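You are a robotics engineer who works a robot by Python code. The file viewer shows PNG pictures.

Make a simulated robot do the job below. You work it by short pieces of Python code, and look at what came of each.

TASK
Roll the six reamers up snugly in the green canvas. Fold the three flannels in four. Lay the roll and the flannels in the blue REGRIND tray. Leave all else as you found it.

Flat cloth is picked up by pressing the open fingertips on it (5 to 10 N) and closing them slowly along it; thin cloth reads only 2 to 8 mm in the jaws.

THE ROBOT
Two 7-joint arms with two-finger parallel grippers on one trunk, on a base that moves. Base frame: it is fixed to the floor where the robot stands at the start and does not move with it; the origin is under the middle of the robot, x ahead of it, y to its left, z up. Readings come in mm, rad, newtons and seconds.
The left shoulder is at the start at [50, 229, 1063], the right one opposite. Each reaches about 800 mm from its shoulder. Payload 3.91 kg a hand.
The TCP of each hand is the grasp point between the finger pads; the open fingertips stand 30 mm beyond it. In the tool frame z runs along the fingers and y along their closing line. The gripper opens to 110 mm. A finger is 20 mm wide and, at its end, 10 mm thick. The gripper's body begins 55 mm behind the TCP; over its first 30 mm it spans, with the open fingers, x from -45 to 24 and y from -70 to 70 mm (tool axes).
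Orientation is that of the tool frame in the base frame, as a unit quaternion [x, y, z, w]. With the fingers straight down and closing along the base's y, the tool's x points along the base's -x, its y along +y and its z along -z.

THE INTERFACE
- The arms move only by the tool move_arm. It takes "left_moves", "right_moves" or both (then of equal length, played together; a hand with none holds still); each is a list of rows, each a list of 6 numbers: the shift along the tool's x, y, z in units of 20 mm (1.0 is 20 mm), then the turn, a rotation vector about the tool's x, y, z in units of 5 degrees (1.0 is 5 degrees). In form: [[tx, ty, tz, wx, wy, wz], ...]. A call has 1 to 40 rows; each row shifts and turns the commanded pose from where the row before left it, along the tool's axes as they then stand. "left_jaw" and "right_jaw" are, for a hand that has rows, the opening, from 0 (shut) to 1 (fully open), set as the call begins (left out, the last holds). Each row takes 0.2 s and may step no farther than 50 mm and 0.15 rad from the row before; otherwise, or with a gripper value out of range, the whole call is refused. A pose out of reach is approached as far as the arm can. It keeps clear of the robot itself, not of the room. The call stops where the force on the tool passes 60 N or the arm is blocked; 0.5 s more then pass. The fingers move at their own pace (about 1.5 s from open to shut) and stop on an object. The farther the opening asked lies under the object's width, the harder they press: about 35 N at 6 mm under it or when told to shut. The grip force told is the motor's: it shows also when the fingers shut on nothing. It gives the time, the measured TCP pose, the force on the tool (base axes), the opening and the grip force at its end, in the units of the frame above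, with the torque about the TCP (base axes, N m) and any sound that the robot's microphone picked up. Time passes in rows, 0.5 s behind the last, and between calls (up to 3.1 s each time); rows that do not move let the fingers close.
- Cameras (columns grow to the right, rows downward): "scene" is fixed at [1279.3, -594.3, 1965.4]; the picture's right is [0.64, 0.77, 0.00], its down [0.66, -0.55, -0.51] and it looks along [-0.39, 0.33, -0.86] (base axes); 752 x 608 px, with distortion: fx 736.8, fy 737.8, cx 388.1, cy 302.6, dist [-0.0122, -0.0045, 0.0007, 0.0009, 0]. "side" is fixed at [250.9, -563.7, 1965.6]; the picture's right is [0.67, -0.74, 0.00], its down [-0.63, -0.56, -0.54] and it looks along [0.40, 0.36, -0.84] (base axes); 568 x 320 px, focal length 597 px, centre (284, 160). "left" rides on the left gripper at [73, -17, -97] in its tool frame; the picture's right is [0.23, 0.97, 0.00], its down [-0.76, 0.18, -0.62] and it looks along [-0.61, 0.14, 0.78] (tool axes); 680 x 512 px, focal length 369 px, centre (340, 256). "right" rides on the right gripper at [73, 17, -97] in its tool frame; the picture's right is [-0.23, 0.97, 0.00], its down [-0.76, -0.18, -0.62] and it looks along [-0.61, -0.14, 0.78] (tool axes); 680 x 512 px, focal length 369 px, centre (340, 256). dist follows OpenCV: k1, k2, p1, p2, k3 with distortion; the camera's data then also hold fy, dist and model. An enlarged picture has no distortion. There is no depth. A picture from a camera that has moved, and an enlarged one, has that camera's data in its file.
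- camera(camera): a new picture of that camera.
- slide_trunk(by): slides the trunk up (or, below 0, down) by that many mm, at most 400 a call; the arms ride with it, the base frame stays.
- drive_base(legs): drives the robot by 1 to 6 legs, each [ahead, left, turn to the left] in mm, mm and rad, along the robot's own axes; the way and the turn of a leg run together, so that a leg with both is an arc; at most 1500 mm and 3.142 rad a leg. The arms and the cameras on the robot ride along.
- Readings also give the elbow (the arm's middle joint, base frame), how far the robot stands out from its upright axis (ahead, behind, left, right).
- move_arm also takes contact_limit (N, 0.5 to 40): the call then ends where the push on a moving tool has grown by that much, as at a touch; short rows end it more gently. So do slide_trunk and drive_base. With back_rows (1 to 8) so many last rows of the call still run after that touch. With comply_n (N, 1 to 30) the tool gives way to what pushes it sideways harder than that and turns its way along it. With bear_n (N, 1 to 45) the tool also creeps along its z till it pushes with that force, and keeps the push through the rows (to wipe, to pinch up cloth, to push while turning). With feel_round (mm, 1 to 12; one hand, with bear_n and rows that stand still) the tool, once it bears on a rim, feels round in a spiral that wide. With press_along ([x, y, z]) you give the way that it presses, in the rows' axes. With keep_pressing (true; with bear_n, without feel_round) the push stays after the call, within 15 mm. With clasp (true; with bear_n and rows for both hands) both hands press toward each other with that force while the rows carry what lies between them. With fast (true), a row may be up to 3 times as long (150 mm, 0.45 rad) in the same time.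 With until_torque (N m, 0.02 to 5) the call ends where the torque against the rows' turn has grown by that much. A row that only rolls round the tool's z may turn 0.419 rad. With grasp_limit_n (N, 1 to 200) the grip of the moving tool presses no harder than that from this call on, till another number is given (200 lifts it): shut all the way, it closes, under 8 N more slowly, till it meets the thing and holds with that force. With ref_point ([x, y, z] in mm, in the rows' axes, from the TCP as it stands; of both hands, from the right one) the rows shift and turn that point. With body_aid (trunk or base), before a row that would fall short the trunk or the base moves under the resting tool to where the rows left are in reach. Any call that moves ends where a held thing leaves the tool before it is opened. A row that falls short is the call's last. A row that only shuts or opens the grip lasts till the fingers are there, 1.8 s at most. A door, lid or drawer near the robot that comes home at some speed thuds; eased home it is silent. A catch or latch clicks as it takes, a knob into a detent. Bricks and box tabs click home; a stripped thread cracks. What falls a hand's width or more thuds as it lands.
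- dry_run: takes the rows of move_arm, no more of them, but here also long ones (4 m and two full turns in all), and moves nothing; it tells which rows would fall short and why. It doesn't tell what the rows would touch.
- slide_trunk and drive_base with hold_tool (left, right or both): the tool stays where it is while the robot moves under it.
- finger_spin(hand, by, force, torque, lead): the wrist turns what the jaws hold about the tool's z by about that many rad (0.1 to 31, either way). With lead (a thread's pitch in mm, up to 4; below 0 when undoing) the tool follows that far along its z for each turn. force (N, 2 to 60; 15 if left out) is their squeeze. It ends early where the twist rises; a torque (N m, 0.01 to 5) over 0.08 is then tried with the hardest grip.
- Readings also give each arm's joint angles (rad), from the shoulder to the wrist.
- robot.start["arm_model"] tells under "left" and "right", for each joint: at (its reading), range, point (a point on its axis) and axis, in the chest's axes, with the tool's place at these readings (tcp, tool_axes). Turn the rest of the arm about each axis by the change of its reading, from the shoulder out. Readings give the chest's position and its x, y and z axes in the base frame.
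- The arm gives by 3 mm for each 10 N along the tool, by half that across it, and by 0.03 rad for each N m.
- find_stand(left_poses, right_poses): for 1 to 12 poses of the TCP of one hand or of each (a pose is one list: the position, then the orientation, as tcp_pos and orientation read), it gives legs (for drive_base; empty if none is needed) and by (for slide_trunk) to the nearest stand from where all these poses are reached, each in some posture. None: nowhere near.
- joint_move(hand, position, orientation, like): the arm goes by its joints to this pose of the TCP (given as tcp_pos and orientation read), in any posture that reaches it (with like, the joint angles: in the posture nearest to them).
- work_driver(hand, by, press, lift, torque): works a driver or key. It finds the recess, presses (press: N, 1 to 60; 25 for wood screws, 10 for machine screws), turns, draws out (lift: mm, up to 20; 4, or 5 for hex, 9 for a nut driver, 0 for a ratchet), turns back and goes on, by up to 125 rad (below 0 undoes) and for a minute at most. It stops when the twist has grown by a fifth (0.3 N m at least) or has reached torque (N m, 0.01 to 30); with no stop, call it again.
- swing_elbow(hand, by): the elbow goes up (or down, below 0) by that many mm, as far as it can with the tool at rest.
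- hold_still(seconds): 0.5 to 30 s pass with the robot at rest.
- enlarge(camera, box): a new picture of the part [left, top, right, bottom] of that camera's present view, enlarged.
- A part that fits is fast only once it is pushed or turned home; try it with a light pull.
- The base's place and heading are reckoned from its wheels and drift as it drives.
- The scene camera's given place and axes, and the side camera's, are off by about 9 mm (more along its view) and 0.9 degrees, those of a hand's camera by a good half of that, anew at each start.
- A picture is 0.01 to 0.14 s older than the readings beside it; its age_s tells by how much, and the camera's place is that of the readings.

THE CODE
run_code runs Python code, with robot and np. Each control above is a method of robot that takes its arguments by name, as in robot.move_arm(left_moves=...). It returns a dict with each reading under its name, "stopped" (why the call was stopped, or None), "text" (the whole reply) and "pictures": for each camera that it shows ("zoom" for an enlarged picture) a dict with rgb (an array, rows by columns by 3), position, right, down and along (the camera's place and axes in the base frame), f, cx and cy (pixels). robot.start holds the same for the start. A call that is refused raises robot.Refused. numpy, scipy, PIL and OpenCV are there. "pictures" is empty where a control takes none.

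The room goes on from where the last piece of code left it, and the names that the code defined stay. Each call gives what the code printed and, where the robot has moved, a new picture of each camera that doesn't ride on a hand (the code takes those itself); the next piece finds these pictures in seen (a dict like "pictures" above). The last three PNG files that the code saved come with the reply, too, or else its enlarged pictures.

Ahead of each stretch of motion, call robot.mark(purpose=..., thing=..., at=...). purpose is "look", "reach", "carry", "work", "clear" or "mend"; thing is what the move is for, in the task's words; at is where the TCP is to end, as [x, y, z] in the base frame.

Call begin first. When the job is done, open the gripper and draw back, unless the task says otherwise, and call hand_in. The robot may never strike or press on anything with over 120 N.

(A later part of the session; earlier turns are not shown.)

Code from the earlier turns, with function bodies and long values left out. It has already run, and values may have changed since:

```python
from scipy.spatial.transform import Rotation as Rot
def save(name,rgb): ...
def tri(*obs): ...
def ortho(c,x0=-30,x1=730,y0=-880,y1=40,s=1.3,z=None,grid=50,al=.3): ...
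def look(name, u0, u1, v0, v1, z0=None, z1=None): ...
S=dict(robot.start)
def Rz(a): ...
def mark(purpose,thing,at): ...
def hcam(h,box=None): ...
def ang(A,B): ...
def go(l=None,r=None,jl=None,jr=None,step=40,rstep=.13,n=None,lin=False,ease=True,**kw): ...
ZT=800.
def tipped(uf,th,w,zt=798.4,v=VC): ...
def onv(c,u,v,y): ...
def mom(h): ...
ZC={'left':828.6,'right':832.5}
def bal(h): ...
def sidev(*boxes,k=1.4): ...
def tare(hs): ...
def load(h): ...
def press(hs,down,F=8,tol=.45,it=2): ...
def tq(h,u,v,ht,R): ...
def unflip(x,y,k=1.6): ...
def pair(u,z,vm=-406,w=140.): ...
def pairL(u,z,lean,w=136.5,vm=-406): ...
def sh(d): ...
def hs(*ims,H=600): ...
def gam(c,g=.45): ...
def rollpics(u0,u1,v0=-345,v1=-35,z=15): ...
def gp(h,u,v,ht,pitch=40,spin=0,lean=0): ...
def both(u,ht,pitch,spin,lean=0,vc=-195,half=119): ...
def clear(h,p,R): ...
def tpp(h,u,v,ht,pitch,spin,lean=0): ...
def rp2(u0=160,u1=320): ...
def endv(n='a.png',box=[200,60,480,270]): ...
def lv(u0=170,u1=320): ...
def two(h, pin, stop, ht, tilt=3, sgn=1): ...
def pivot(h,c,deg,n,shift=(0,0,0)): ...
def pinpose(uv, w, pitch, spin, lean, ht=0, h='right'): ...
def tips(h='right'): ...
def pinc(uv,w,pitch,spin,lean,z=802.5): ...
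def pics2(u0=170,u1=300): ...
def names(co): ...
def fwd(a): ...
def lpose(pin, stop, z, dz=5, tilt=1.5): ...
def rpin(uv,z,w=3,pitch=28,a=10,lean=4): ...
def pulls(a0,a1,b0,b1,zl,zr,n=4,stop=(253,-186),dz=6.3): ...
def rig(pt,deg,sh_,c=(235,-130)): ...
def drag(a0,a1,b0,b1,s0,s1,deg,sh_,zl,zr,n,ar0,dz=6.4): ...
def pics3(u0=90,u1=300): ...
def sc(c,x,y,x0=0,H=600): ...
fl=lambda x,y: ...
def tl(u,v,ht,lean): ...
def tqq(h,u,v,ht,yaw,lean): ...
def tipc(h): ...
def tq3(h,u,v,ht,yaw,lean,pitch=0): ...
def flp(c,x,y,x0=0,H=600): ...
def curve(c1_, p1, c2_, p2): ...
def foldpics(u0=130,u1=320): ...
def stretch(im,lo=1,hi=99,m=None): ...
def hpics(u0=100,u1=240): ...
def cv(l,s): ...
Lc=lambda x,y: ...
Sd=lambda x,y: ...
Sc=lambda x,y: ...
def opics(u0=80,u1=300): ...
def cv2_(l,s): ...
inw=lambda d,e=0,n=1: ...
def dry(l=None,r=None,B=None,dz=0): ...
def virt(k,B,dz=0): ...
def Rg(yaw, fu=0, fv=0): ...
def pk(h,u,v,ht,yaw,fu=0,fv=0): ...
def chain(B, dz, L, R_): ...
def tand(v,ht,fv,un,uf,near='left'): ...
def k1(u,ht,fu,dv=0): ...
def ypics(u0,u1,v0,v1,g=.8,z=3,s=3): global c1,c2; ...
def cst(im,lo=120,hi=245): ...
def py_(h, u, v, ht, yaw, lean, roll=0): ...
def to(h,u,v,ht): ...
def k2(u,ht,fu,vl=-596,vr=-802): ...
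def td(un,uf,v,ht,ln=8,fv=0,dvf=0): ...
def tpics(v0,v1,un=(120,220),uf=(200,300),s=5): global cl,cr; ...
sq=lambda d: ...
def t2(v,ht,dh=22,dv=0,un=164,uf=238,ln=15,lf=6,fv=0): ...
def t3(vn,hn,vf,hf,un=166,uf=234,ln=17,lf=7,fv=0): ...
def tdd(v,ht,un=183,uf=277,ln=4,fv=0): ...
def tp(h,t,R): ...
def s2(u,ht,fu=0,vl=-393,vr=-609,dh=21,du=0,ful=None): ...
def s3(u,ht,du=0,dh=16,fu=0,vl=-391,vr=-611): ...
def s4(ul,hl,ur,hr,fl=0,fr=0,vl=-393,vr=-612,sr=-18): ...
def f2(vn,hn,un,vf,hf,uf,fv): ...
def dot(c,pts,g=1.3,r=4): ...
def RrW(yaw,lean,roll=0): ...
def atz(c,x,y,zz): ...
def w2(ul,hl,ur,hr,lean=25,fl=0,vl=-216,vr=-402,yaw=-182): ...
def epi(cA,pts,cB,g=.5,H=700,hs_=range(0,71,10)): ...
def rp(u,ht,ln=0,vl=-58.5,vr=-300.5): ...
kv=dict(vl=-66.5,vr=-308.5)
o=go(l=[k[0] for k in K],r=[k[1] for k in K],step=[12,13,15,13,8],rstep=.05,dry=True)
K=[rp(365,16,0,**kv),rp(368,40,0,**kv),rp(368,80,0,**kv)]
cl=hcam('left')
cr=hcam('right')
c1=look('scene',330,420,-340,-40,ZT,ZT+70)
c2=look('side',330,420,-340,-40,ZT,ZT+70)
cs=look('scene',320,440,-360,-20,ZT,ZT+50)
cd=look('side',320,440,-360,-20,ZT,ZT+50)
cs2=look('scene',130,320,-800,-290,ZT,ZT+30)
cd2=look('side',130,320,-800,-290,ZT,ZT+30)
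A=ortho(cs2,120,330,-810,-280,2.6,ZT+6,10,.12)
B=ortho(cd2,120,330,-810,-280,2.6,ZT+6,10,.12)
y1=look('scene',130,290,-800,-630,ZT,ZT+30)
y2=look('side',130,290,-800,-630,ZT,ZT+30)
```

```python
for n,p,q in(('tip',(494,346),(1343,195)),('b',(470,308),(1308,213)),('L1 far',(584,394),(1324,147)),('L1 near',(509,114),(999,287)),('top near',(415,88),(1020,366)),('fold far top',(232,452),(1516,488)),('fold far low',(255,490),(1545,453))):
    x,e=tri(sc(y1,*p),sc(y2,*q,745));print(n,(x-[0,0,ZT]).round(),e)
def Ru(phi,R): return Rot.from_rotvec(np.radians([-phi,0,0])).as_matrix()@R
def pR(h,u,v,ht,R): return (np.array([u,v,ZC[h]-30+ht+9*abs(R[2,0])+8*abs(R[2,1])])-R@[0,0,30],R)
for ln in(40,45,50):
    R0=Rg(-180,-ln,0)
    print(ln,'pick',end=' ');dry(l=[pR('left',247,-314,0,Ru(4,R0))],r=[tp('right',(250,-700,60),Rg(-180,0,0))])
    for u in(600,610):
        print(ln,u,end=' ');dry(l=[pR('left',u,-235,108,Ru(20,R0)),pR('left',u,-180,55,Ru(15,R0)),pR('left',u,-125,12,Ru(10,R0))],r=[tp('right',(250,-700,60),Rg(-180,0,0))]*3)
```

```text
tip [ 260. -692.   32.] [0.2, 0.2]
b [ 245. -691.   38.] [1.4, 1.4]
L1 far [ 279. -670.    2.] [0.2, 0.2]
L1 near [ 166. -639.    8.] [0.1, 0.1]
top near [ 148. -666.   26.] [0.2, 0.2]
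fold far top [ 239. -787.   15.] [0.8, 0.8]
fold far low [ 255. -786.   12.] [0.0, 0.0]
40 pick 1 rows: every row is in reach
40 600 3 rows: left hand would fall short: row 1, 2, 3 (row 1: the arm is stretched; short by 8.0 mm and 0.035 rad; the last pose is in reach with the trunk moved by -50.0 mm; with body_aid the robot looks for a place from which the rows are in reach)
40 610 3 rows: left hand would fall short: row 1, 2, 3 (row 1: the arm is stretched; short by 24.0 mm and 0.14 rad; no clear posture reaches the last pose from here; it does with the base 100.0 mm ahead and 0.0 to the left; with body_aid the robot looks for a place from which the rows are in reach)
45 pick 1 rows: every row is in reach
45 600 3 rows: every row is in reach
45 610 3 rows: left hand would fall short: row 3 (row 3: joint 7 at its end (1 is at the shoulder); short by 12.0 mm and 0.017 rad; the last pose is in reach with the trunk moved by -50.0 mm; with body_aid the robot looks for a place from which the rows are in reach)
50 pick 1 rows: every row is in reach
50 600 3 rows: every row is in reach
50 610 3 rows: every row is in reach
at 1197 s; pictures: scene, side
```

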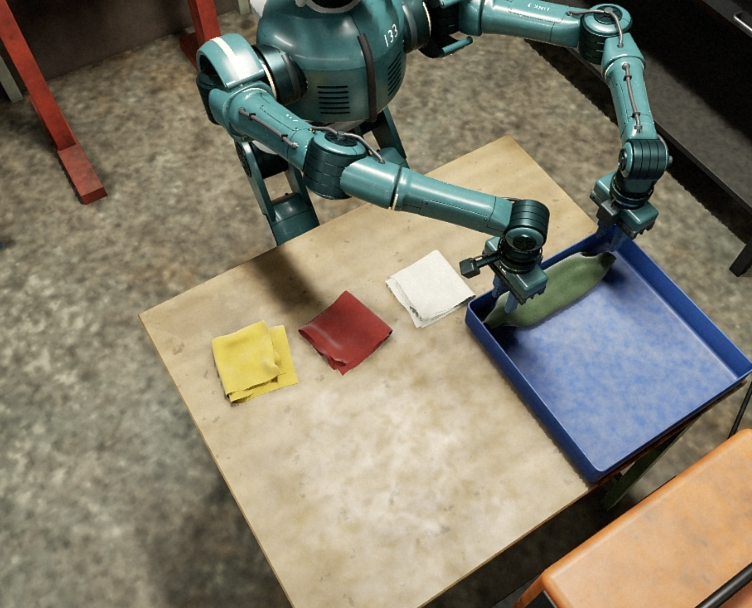

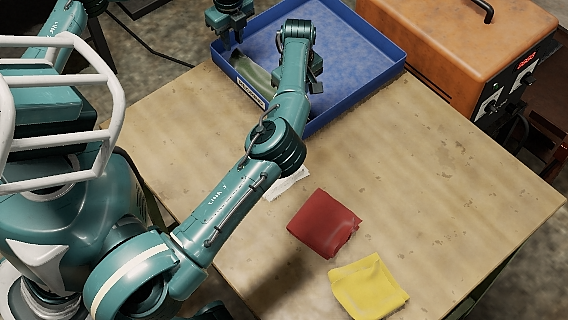

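```python
RW=Rg(-180,-48,0)
Kl=[tp('left',(350,-110,100),Rg(-108,-8,0)),tp('left',(290,-240,95),Rg(-152,-32,0)),pR('left',247,-314,38,Ru(4,RW))]
Kr=[tp('right',(355,-390,100),Rg(-252,0,0)),tp('right',(300,-580,98),Rg(-208,0,0)),tp('right',(252,-694,62),Rg(-185,0,0))]
o=go(l=Kl,r=Kr,step=42,rstep=.135,dry=True)
if 'every row' in o['text']:
    mark('reach','yellow flannel',Kr[-1][0])
    r=go(l=Kl,r=Kr,step=42,rstep=.135,jl=30,jr=34)
    print(tipc('left'),tipc('right'))
    cl=hcam('left');cr=hcam('right')
    save('a.png',hs(gam(cl,1.1),gam(cr,1.1),H=700))
    zr=hcam('right',[220,50,520,260]);save('b.png',hs(gam(zr,1.2),H=800))
```

```text
15 rows: every row is in reach
left [ 225.2 -312.5  864.4] z [0.74, -0.05, -0.67] F [0.4 0.2 0.8] w 30.0 g 0.0
right [ 253.5 -694.5  893.3] z [0.0, 0.0, -1.0] F [-0.4 -0.3  0.3] w 33.6 g 0.0
t 1200.7 ["left joints allow a turn about the tool's z of: [2.618, -5.236]", "right joints allow a turn about the tool's z of: [2.443, -3.491]", 'stops so far: 1']
[ 247.4 -313.9   45.7] [ 253.6 -694.3   60.8]
at 1201 s; pictures: scene, side, a.png, b.png
```

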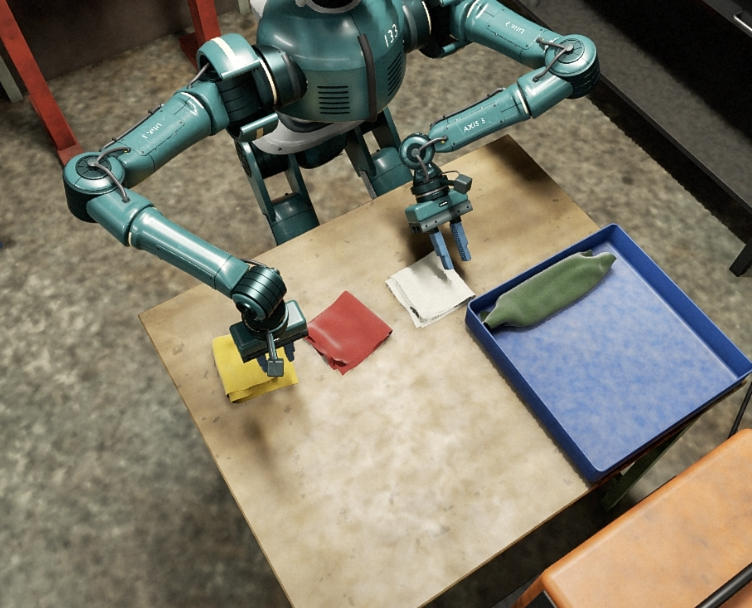

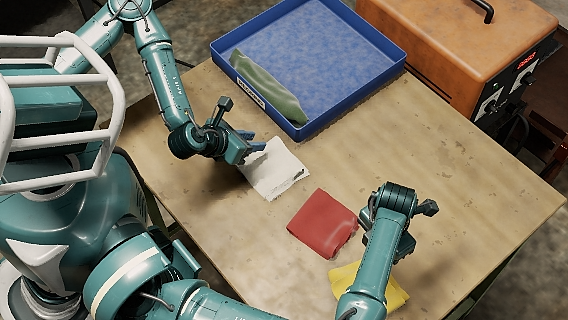

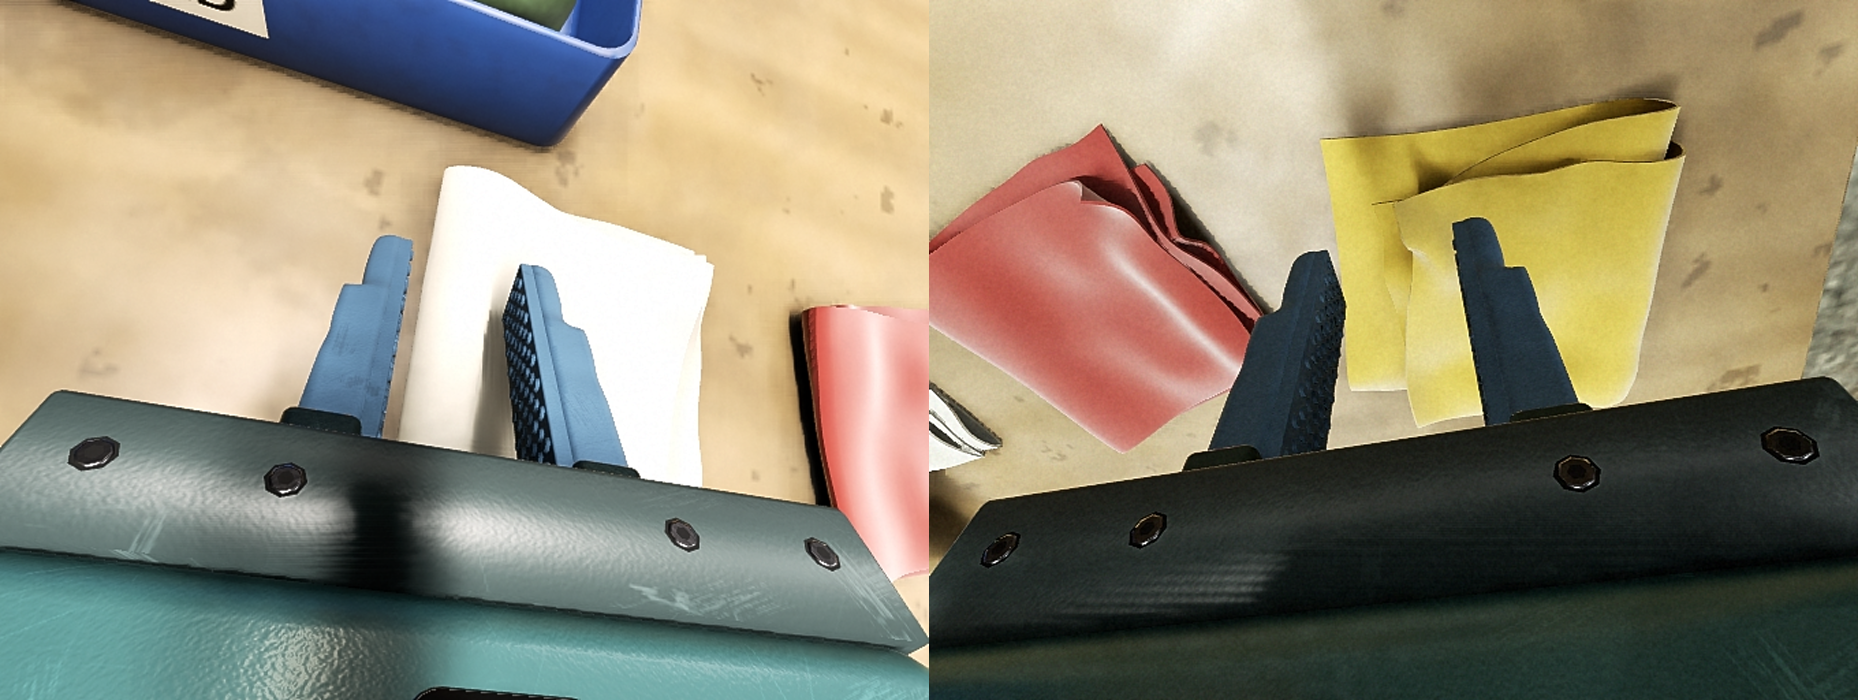

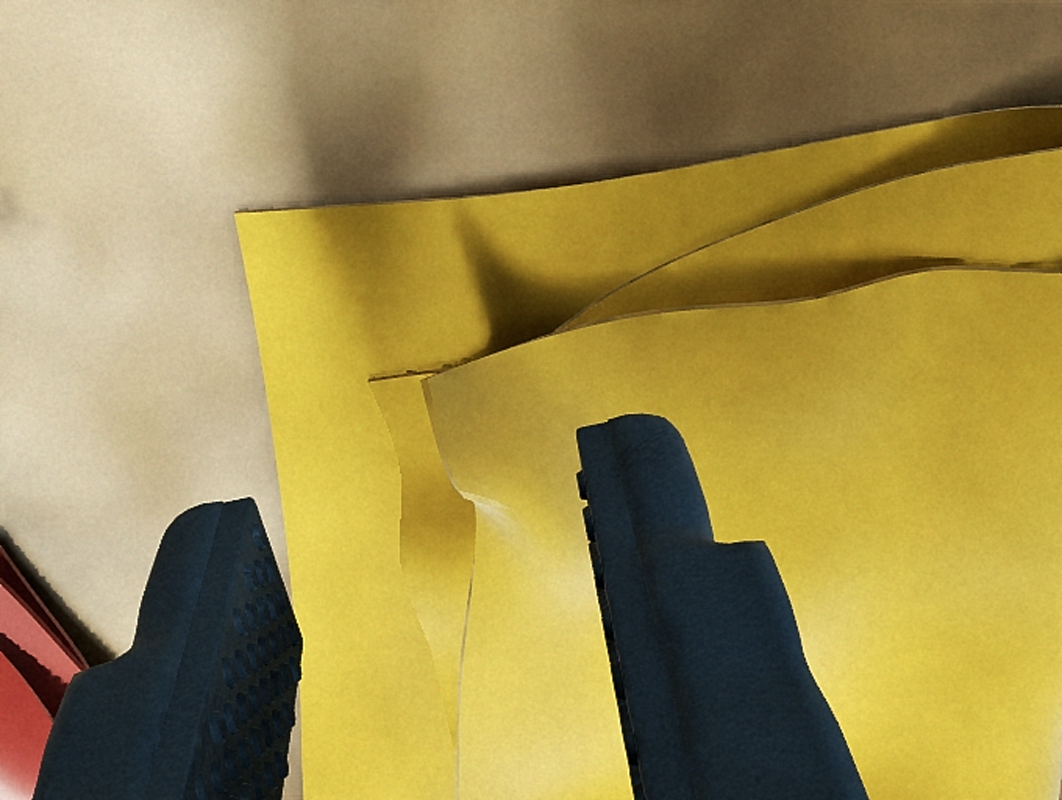

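```python
RY=Rg(-193,0,0)
pr,Rr=tp('right',(243,-690,7.5),RY)
mark('reach','yellow flannel',pr)
r=go(r=[(pr,Rr)],step=14)
print(tipc('right'))
zr=hcam('right',[220,70,520,300]);y1=look('scene',130,290,-800,-630,ZT,ZT+30)
save('b.png',hs(gam(zr,1.2),gam(y1,1.1),H=700))
```

```text
right [ 242.8 -689.6  839.9] z [-0.0, -0.0, -1.0] F [-0.2 -0.6  0.7] w 33.6 g 0.1
t 1202.2 ["right joints allow a turn about the tool's z of: [2.269, -3.665]", 'stops so far: 1']
[ 242.8 -689.6    7.4]
at 1202 s; pictures: scene, side, b.png
```

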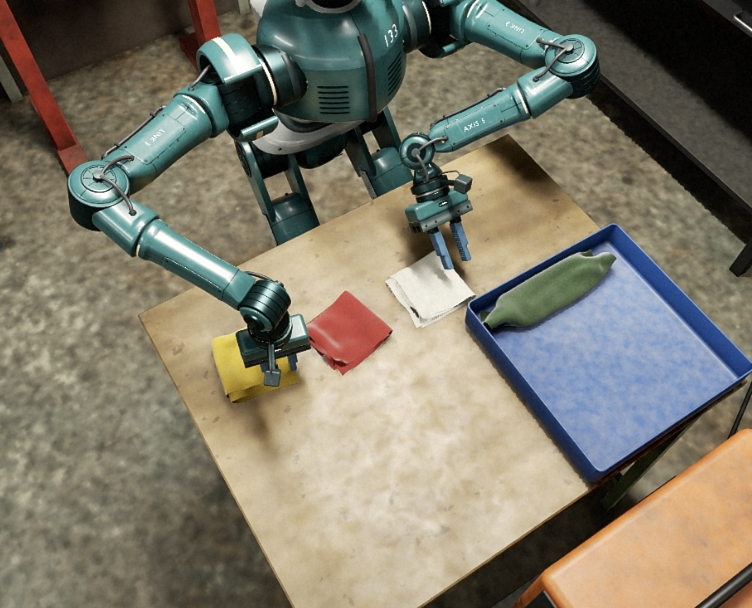

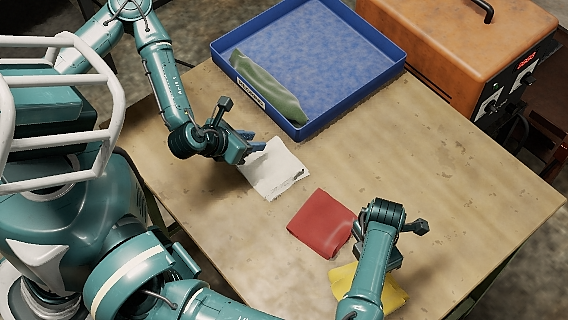

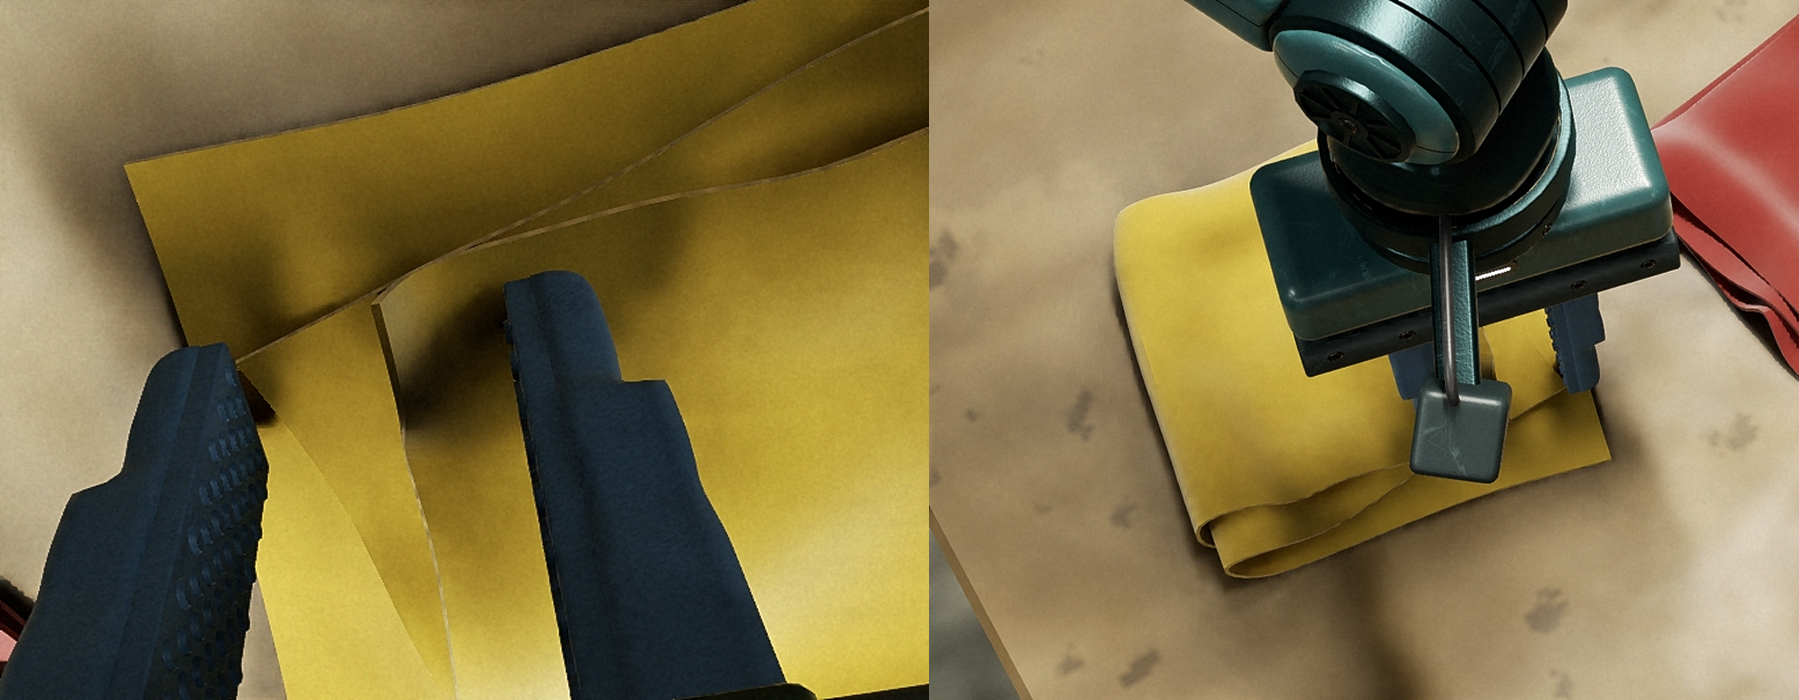

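```python
pr,Rr=tp('right',(240.5,-701,8.5),RY)
mark('work','yellow flannel',pr)
r=go(r=[(pr,Rr)],n=2,jr=0,post=2)
print(tipc('right'))
zr=hcam('right',[220,70,520,300]);y1=look('scene',130,290,-800,-630,ZT,ZT+30)
save('b.png',hs(gam(zr,1.2),gam(y1,1.1),H=700))
```

```text
right [ 240.5 -701.3  841.2] z [-0.0, -0.0, -1.0] F [-0.2 -0.1  0.5] w 2.1 g 35.3
t 1203.2 ["right joints allow a turn about the tool's z of: [2.269, -3.665]", 'stops so far: 1']
[ 240.4 -701.4    8.7]
at 1203 s; pictures: scene, side, b.png
```

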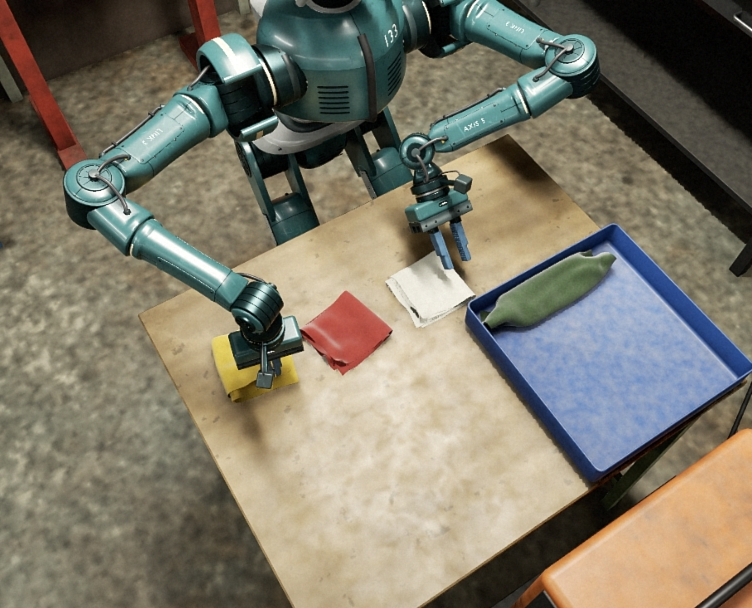

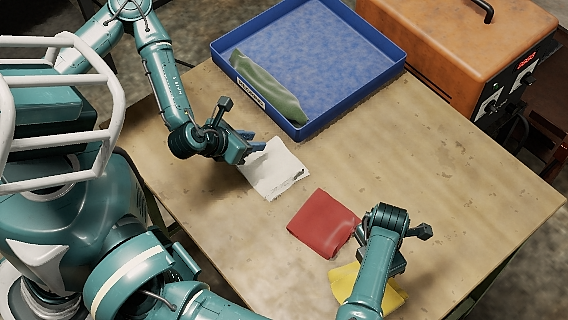

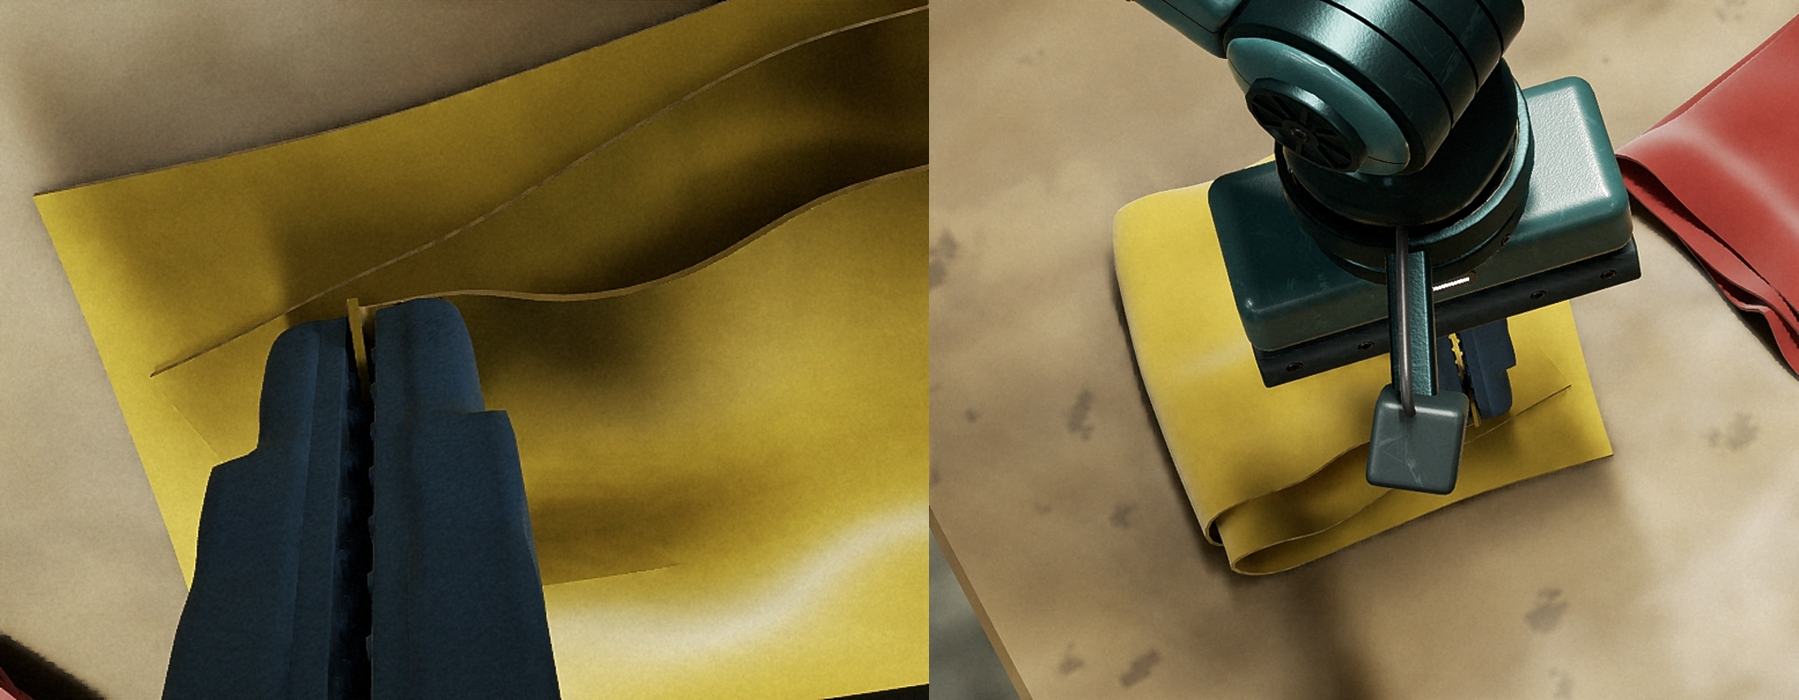

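```python
K=[tp('right',(248,-694,15),RY),tp('right',(263,-683,13),RY)]
mark('work','yellow flannel',K[-1][0])
r=go(r=K,step=7)
print(tipc('right'))
zr=hcam('right',[200,50,560,330]);y1=look('scene',130,290,-800,-630,ZT,ZT+30)
save('b.png',hs(gam(zr,1.2),gam(y1,1.1),H=700))
cr=hcam('right');y2=look('side',130,290,-800,-630,ZT,ZT+30)
save('a.png',np.hstack([ortho(c,120,310,-810,-620,3.3,ZT+5,10,.12) for c in(cr,y1,y2)]))
```

```text
right [ 262.8 -683.7  845.3] z [-0.0, 0.0, -1.0] F [-0.5 -0.3  0.5] w 2.1 g 35.2
t 1204.7 ["right joints allow a turn about the tool's z of: [2.269, -3.665]", 'stops so far: 1']
[ 262.8 -683.6   12.8]
at 1205 s; pictures: scene, side, b.png, a.png
```

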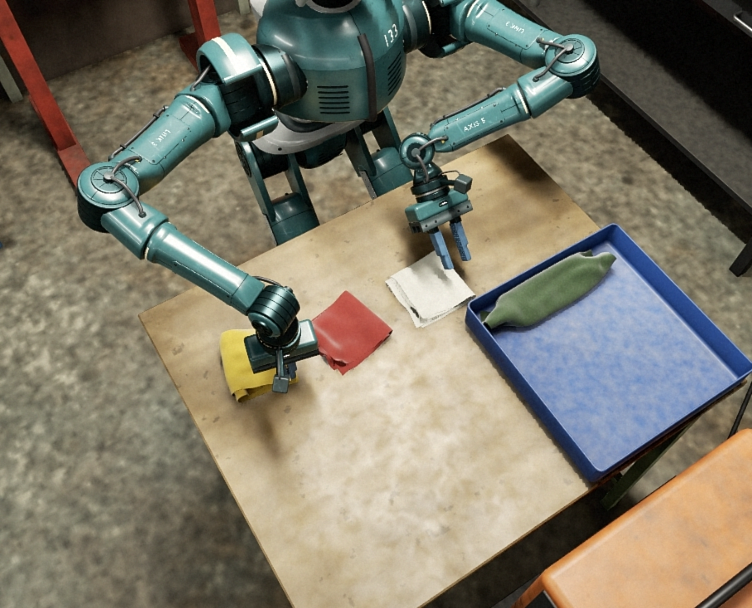

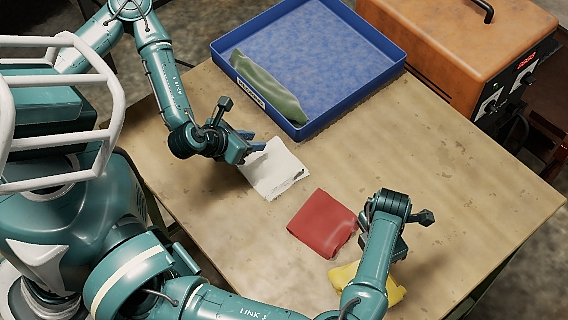

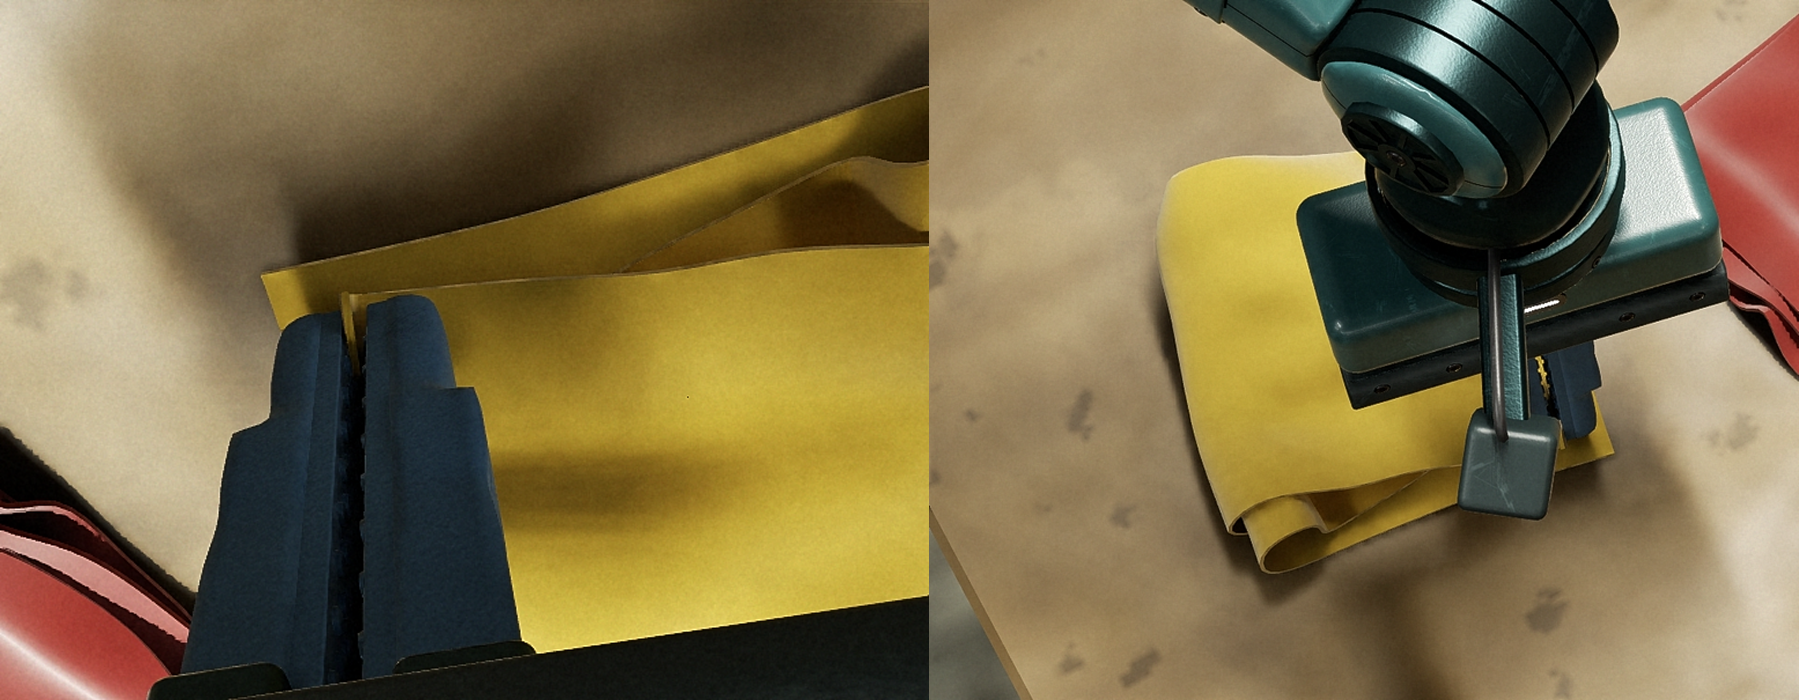

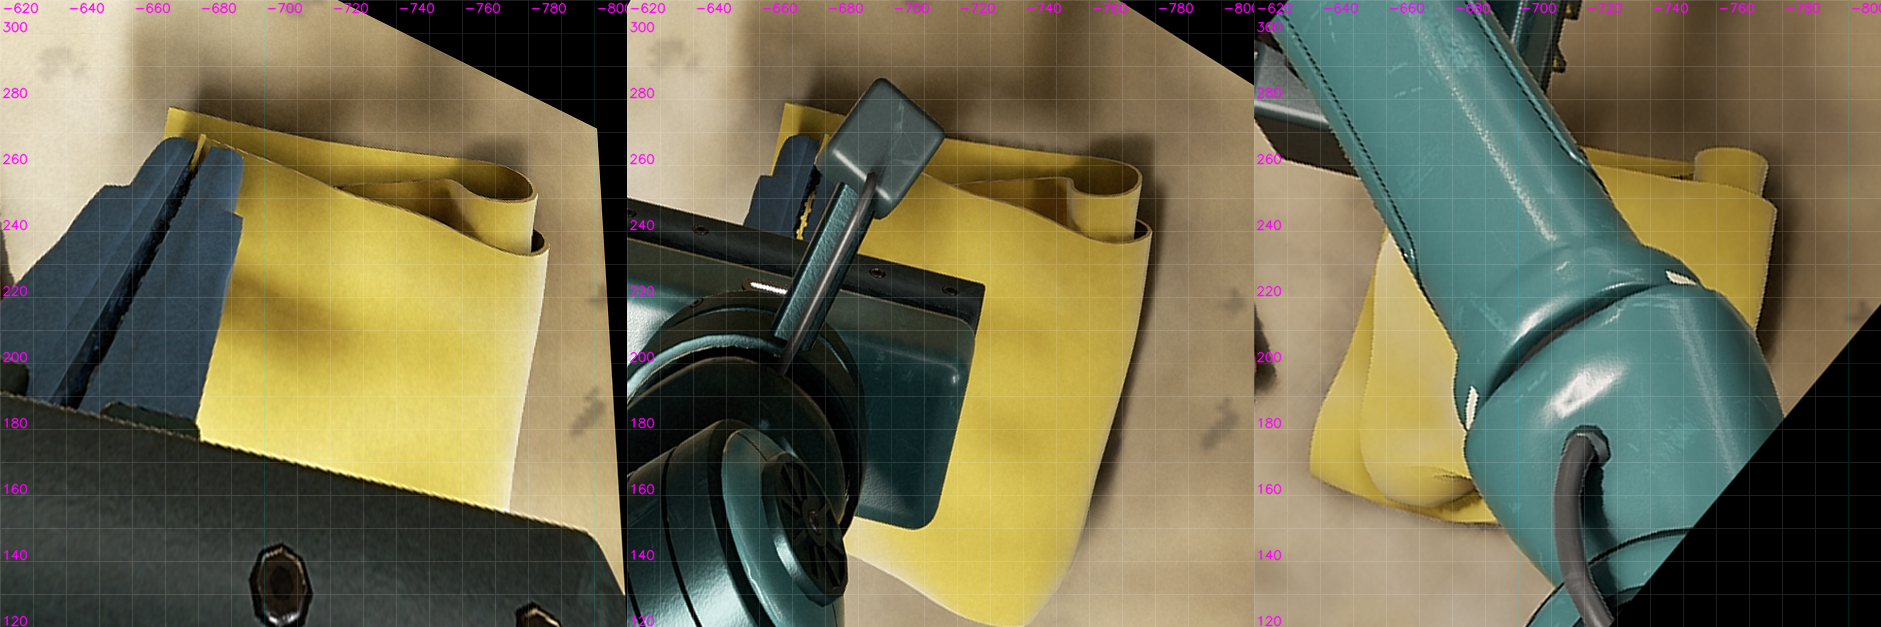

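```python
RY2=Rg(-193,0,-4)
K=[tp('right',(263,-682,11),RY),tp('right',(267,-666,9),RY2),tp('right',(271,-650,10),RY2),tp('right',(268,-650,35),RY),tp('right',(240,-705,68),RY),tp('right',(203,-760,62),Rg(-192,0,-3))]
mark('work','yellow flannel',K[2][0])
r=go(r=K,step=[4,11,11,18,28,28],jr=30)
print(tipc('right'))
y1=look('scene',130,290,-800,-630,ZT,ZT+30);y2=look('side',130,290,-800,-630,ZT,ZT+30)
cr=hcam('right')
save('b.png',hs(gam(cr,1.2),gam(y1,1.1),H=700))
save('a.png',np.hstack([ortho(c,120,310,-810,-620,3.3,ZT+5,10,.12) for c in(cr,y1,y2)]))
```

```text
right [ 203.  -761.5  894. ] z [0.01, 0.05, -1.0] F [-0.1 -0.   0.4] w 30.0 g 0.0
t 1207.5 ["right joints allow a turn about the tool's z of: [2.443, -3.491]", 'stops so far: 1']
[ 203.2 -759.9   61.5]
at 1208 s; pictures: scene, side, b.png, a.png
```

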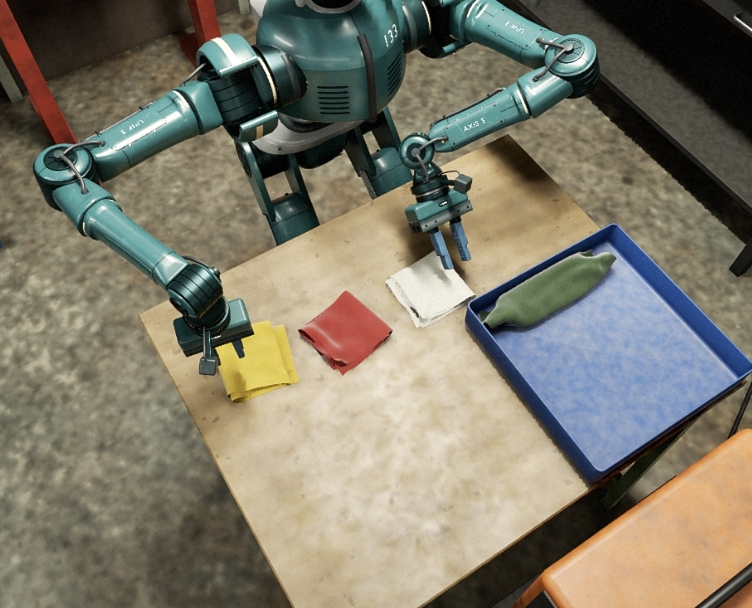

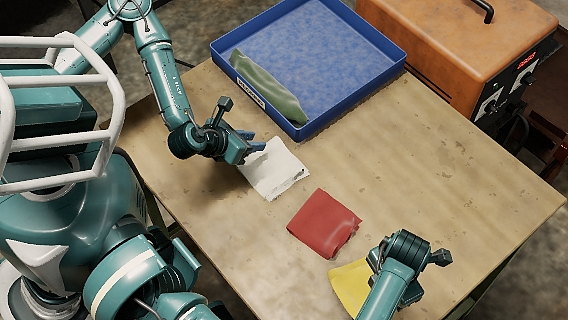

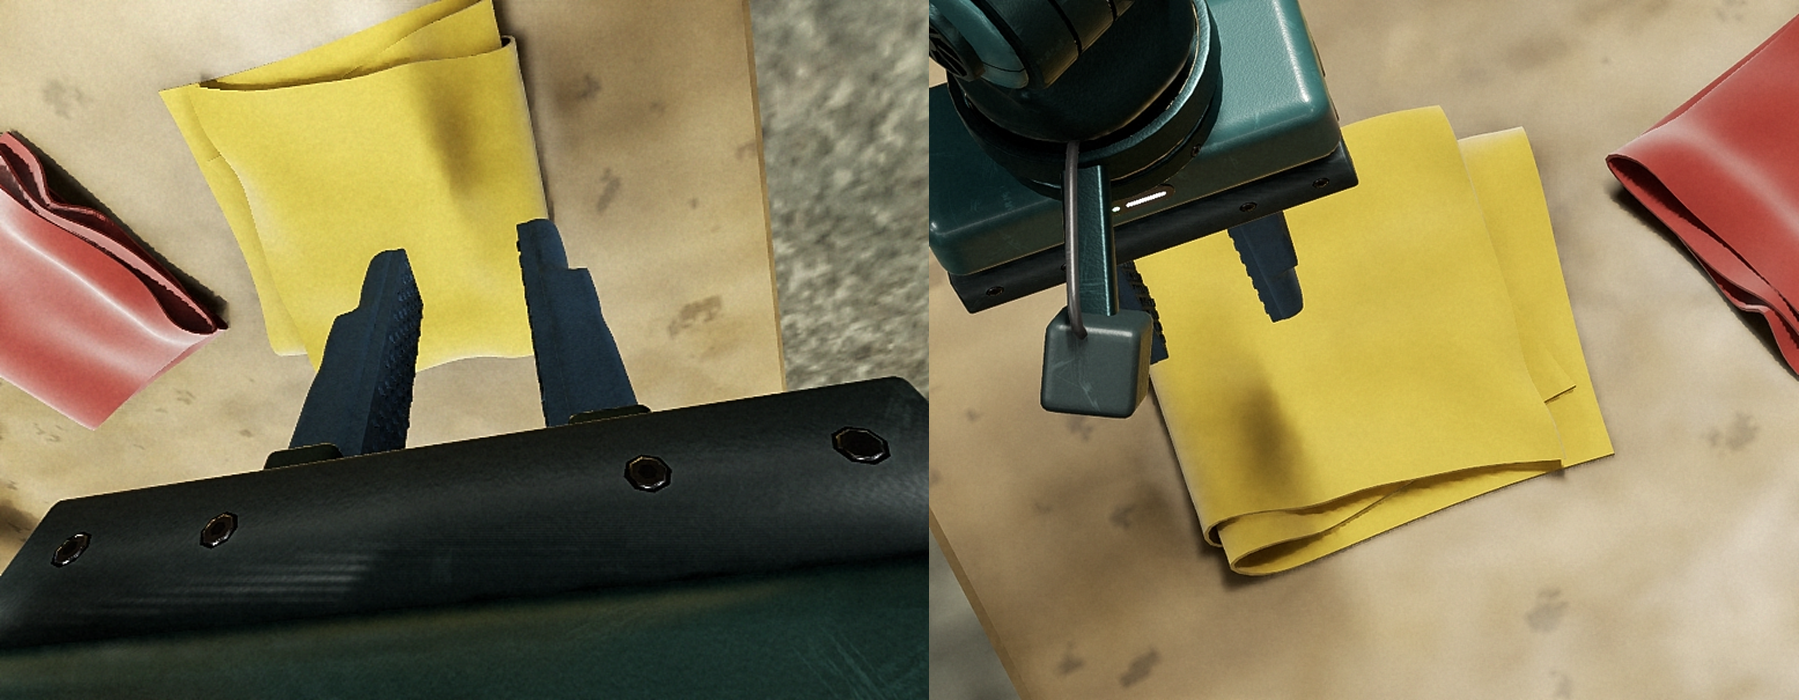

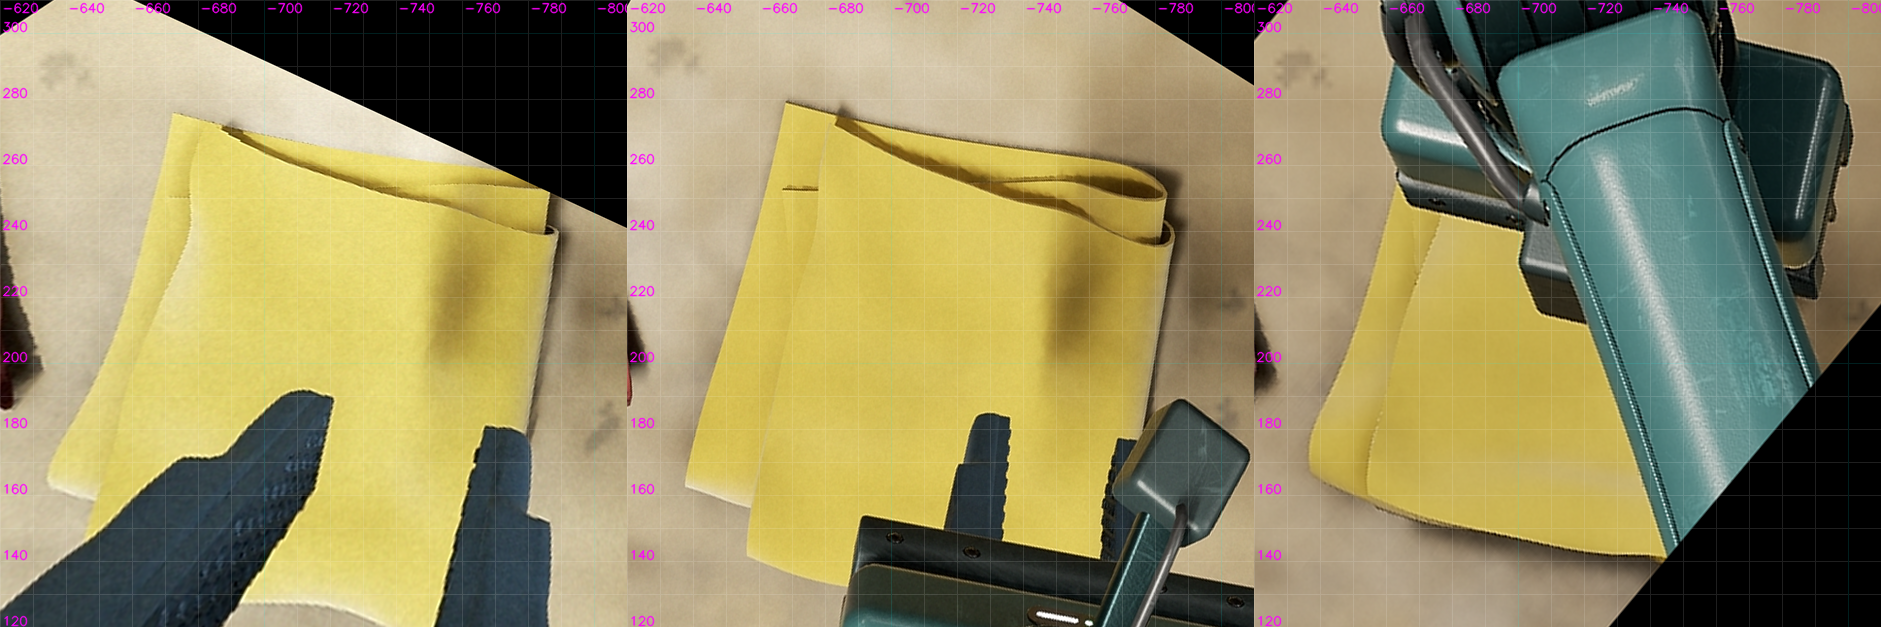

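```python
RYp=Rz(np.radians(-8.5))@Ru(-4,Rg(-180,-22,0))
pr,Rr=pR('right',206,-772.5,7,RYp);pL,RL=pR('left',247,-313,7,Ru(4,RW))
# reach of the later lays
RY0=Rg(-180,-22,0)
dry(r=[pR('right',487,-205,110,Ru(-25,RY0)),pR('right',487,-265,55,Ru(-15,RY0)),pR('right',487,-322,12,Ru(-6,RY0))],l=[tp('left',(330,-40,160),Rg(-150,-20,0))]*3)
o=go(l=[(pL,RL)],r=[(pr,Rr)],step=14,dry=True)
if 'every row' in o['text']:
    mark('reach','flannels',pL)
    r=go(l=[(pL,RL)],r=[(pr,Rr)],step=14)
    print(tipc('left'),tipc('right'))
    zl=hcam('left',[230,100,470,300]);zr=hcam('right',[230,100,470,300])
    save('a.png',hs(gam(zl,1.3),gam(zr,1.2),H=700))
```

```text
3 rows: right hand would fall short: row 1 (row 1: the arm is stretched; short by 11.0 mm and 0.017 rad; another posture of the arm reaches the last pose; with body_aid the robot looks for a place from which the rows are in reach)
5 rows: every row is in reach
left [ 224.5 -311.4  832.2] z [0.74, -0.05, -0.67] F [0.5 0.4 0.9] w 30.0 g 0.1
right [ 194.5 -772.4  841.7] z [0.37, 0.01, -0.93] F [-0.3 -0.1  0.5] w 30.0 g 0.0
t 1209.1 ["left joints allow a turn about the tool's z of: [2.618, -5.061]", "right joints allow a turn about the tool's z of: [2.443, -3.491]", 'stops so far: 1']
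[ 246.7 -312.8   13.5] [ 205.7 -772.2   11.4]
at 1209 s; pictures: scene, side, a.png
```

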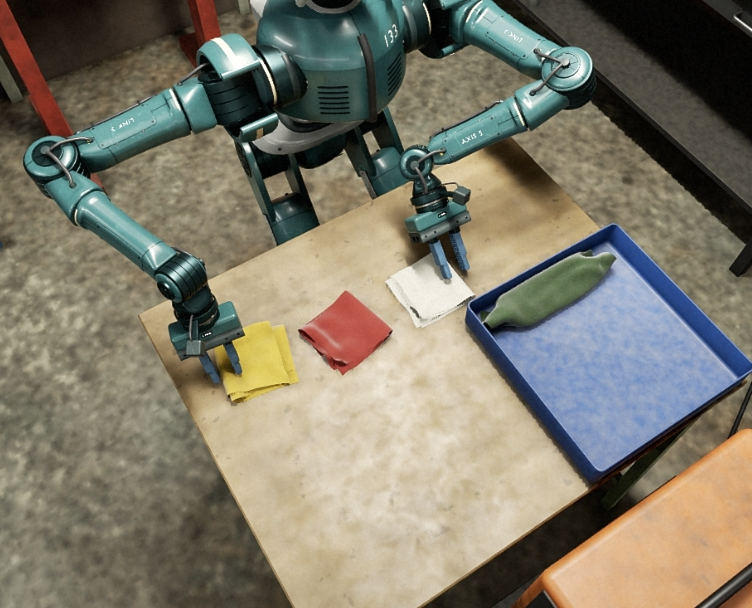

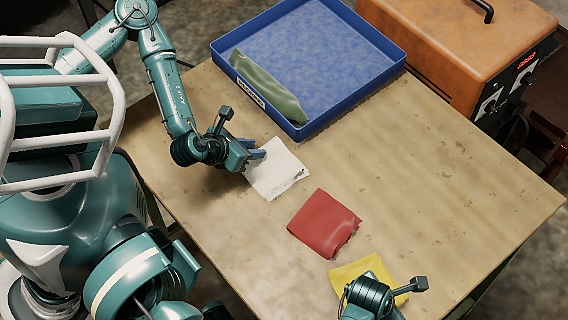

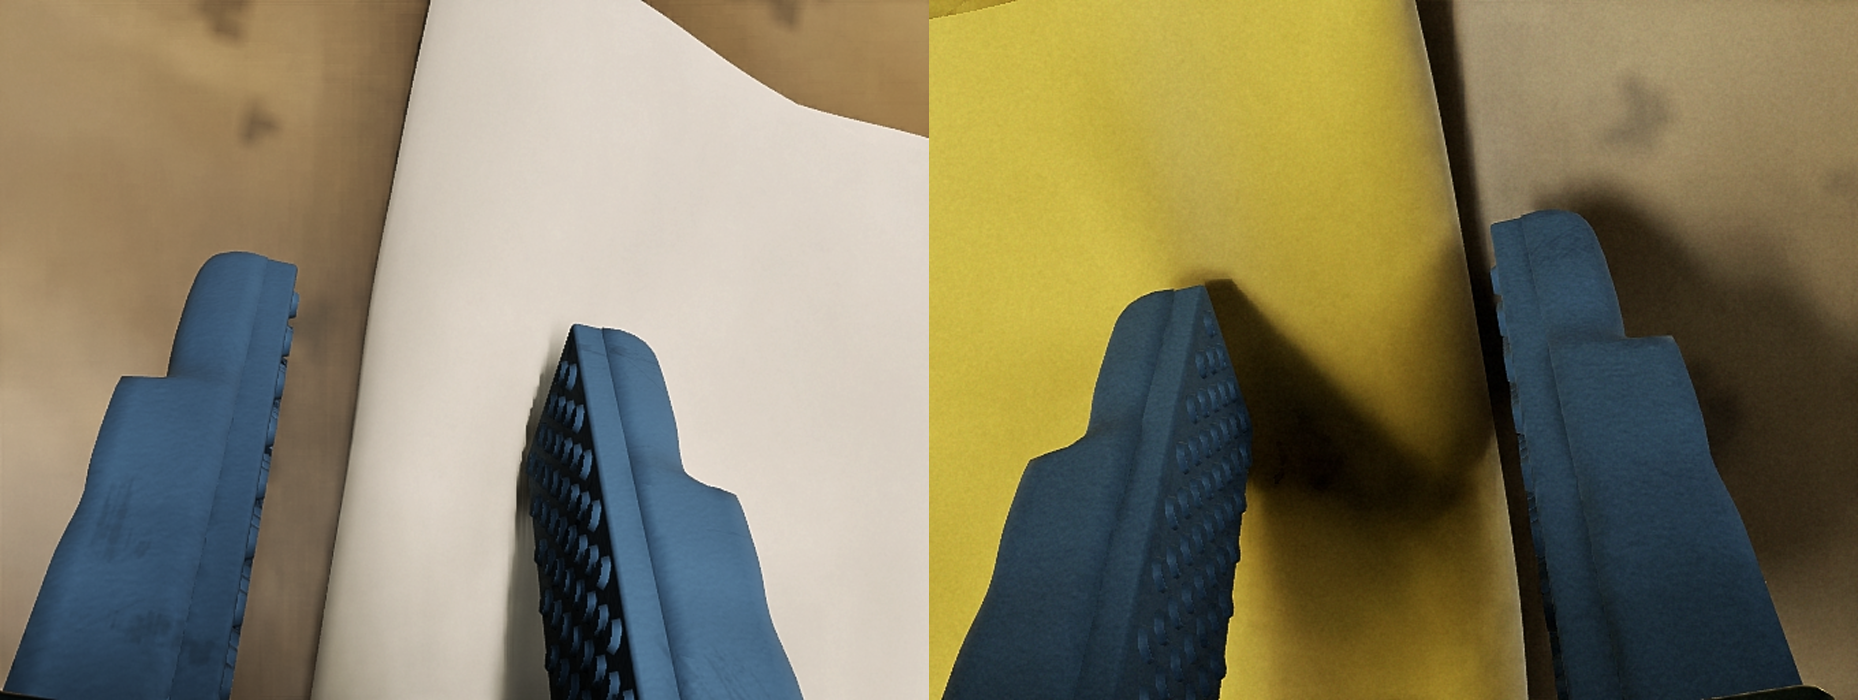

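```python
tare(['left','right'])
pr,Rr=pR('right',205,-773,1.5,RYp);pL,RL=pR('left',246,-317,1,Ru(4,RW))
r=go(l=[(pL,RL)],r=[(pr,Rr)],n=2,post=3,bear_n=6)
for h in('left','right'):
    M,N=load(h);print(h,'N',round(N,1),'balance',round(M/max(N,1)/((S[h+'_gripper_width']+10)/2e3),2))
print(tipc('left'),tipc('right'))
zl=hcam('left',[230,100,470,300]);zr=hcam('right',[230,100,470,300])
save('a.png',hs(gam(zl,1.3),gam(zr,1.2),H=700))
```

```text
left [ 228.2 -316.6  825.1] z [0.75, -0.05, -0.66] F [-0.8  0.7  5. ] w 30.0 g 0.5
right [ 195.2 -772.5  835.8] z [0.38, 0.01, -0.92] F [-0.7 -0.6  5.8] w 30.0 g 0.0
t 1210.3 ["left joints allow a turn about the tool's z of: [2.443, -5.061]", "right joints allow a turn about the tool's z of: [2.443, -3.491]", 'stops so far: 1']
left N 3.7 balance -1.06
right N 5.1 balance 0.89
[ 250.7 -318.     6.7] [ 206.7 -772.1    5.6]
at 1210 s; pictures: scene, side, a.png
```

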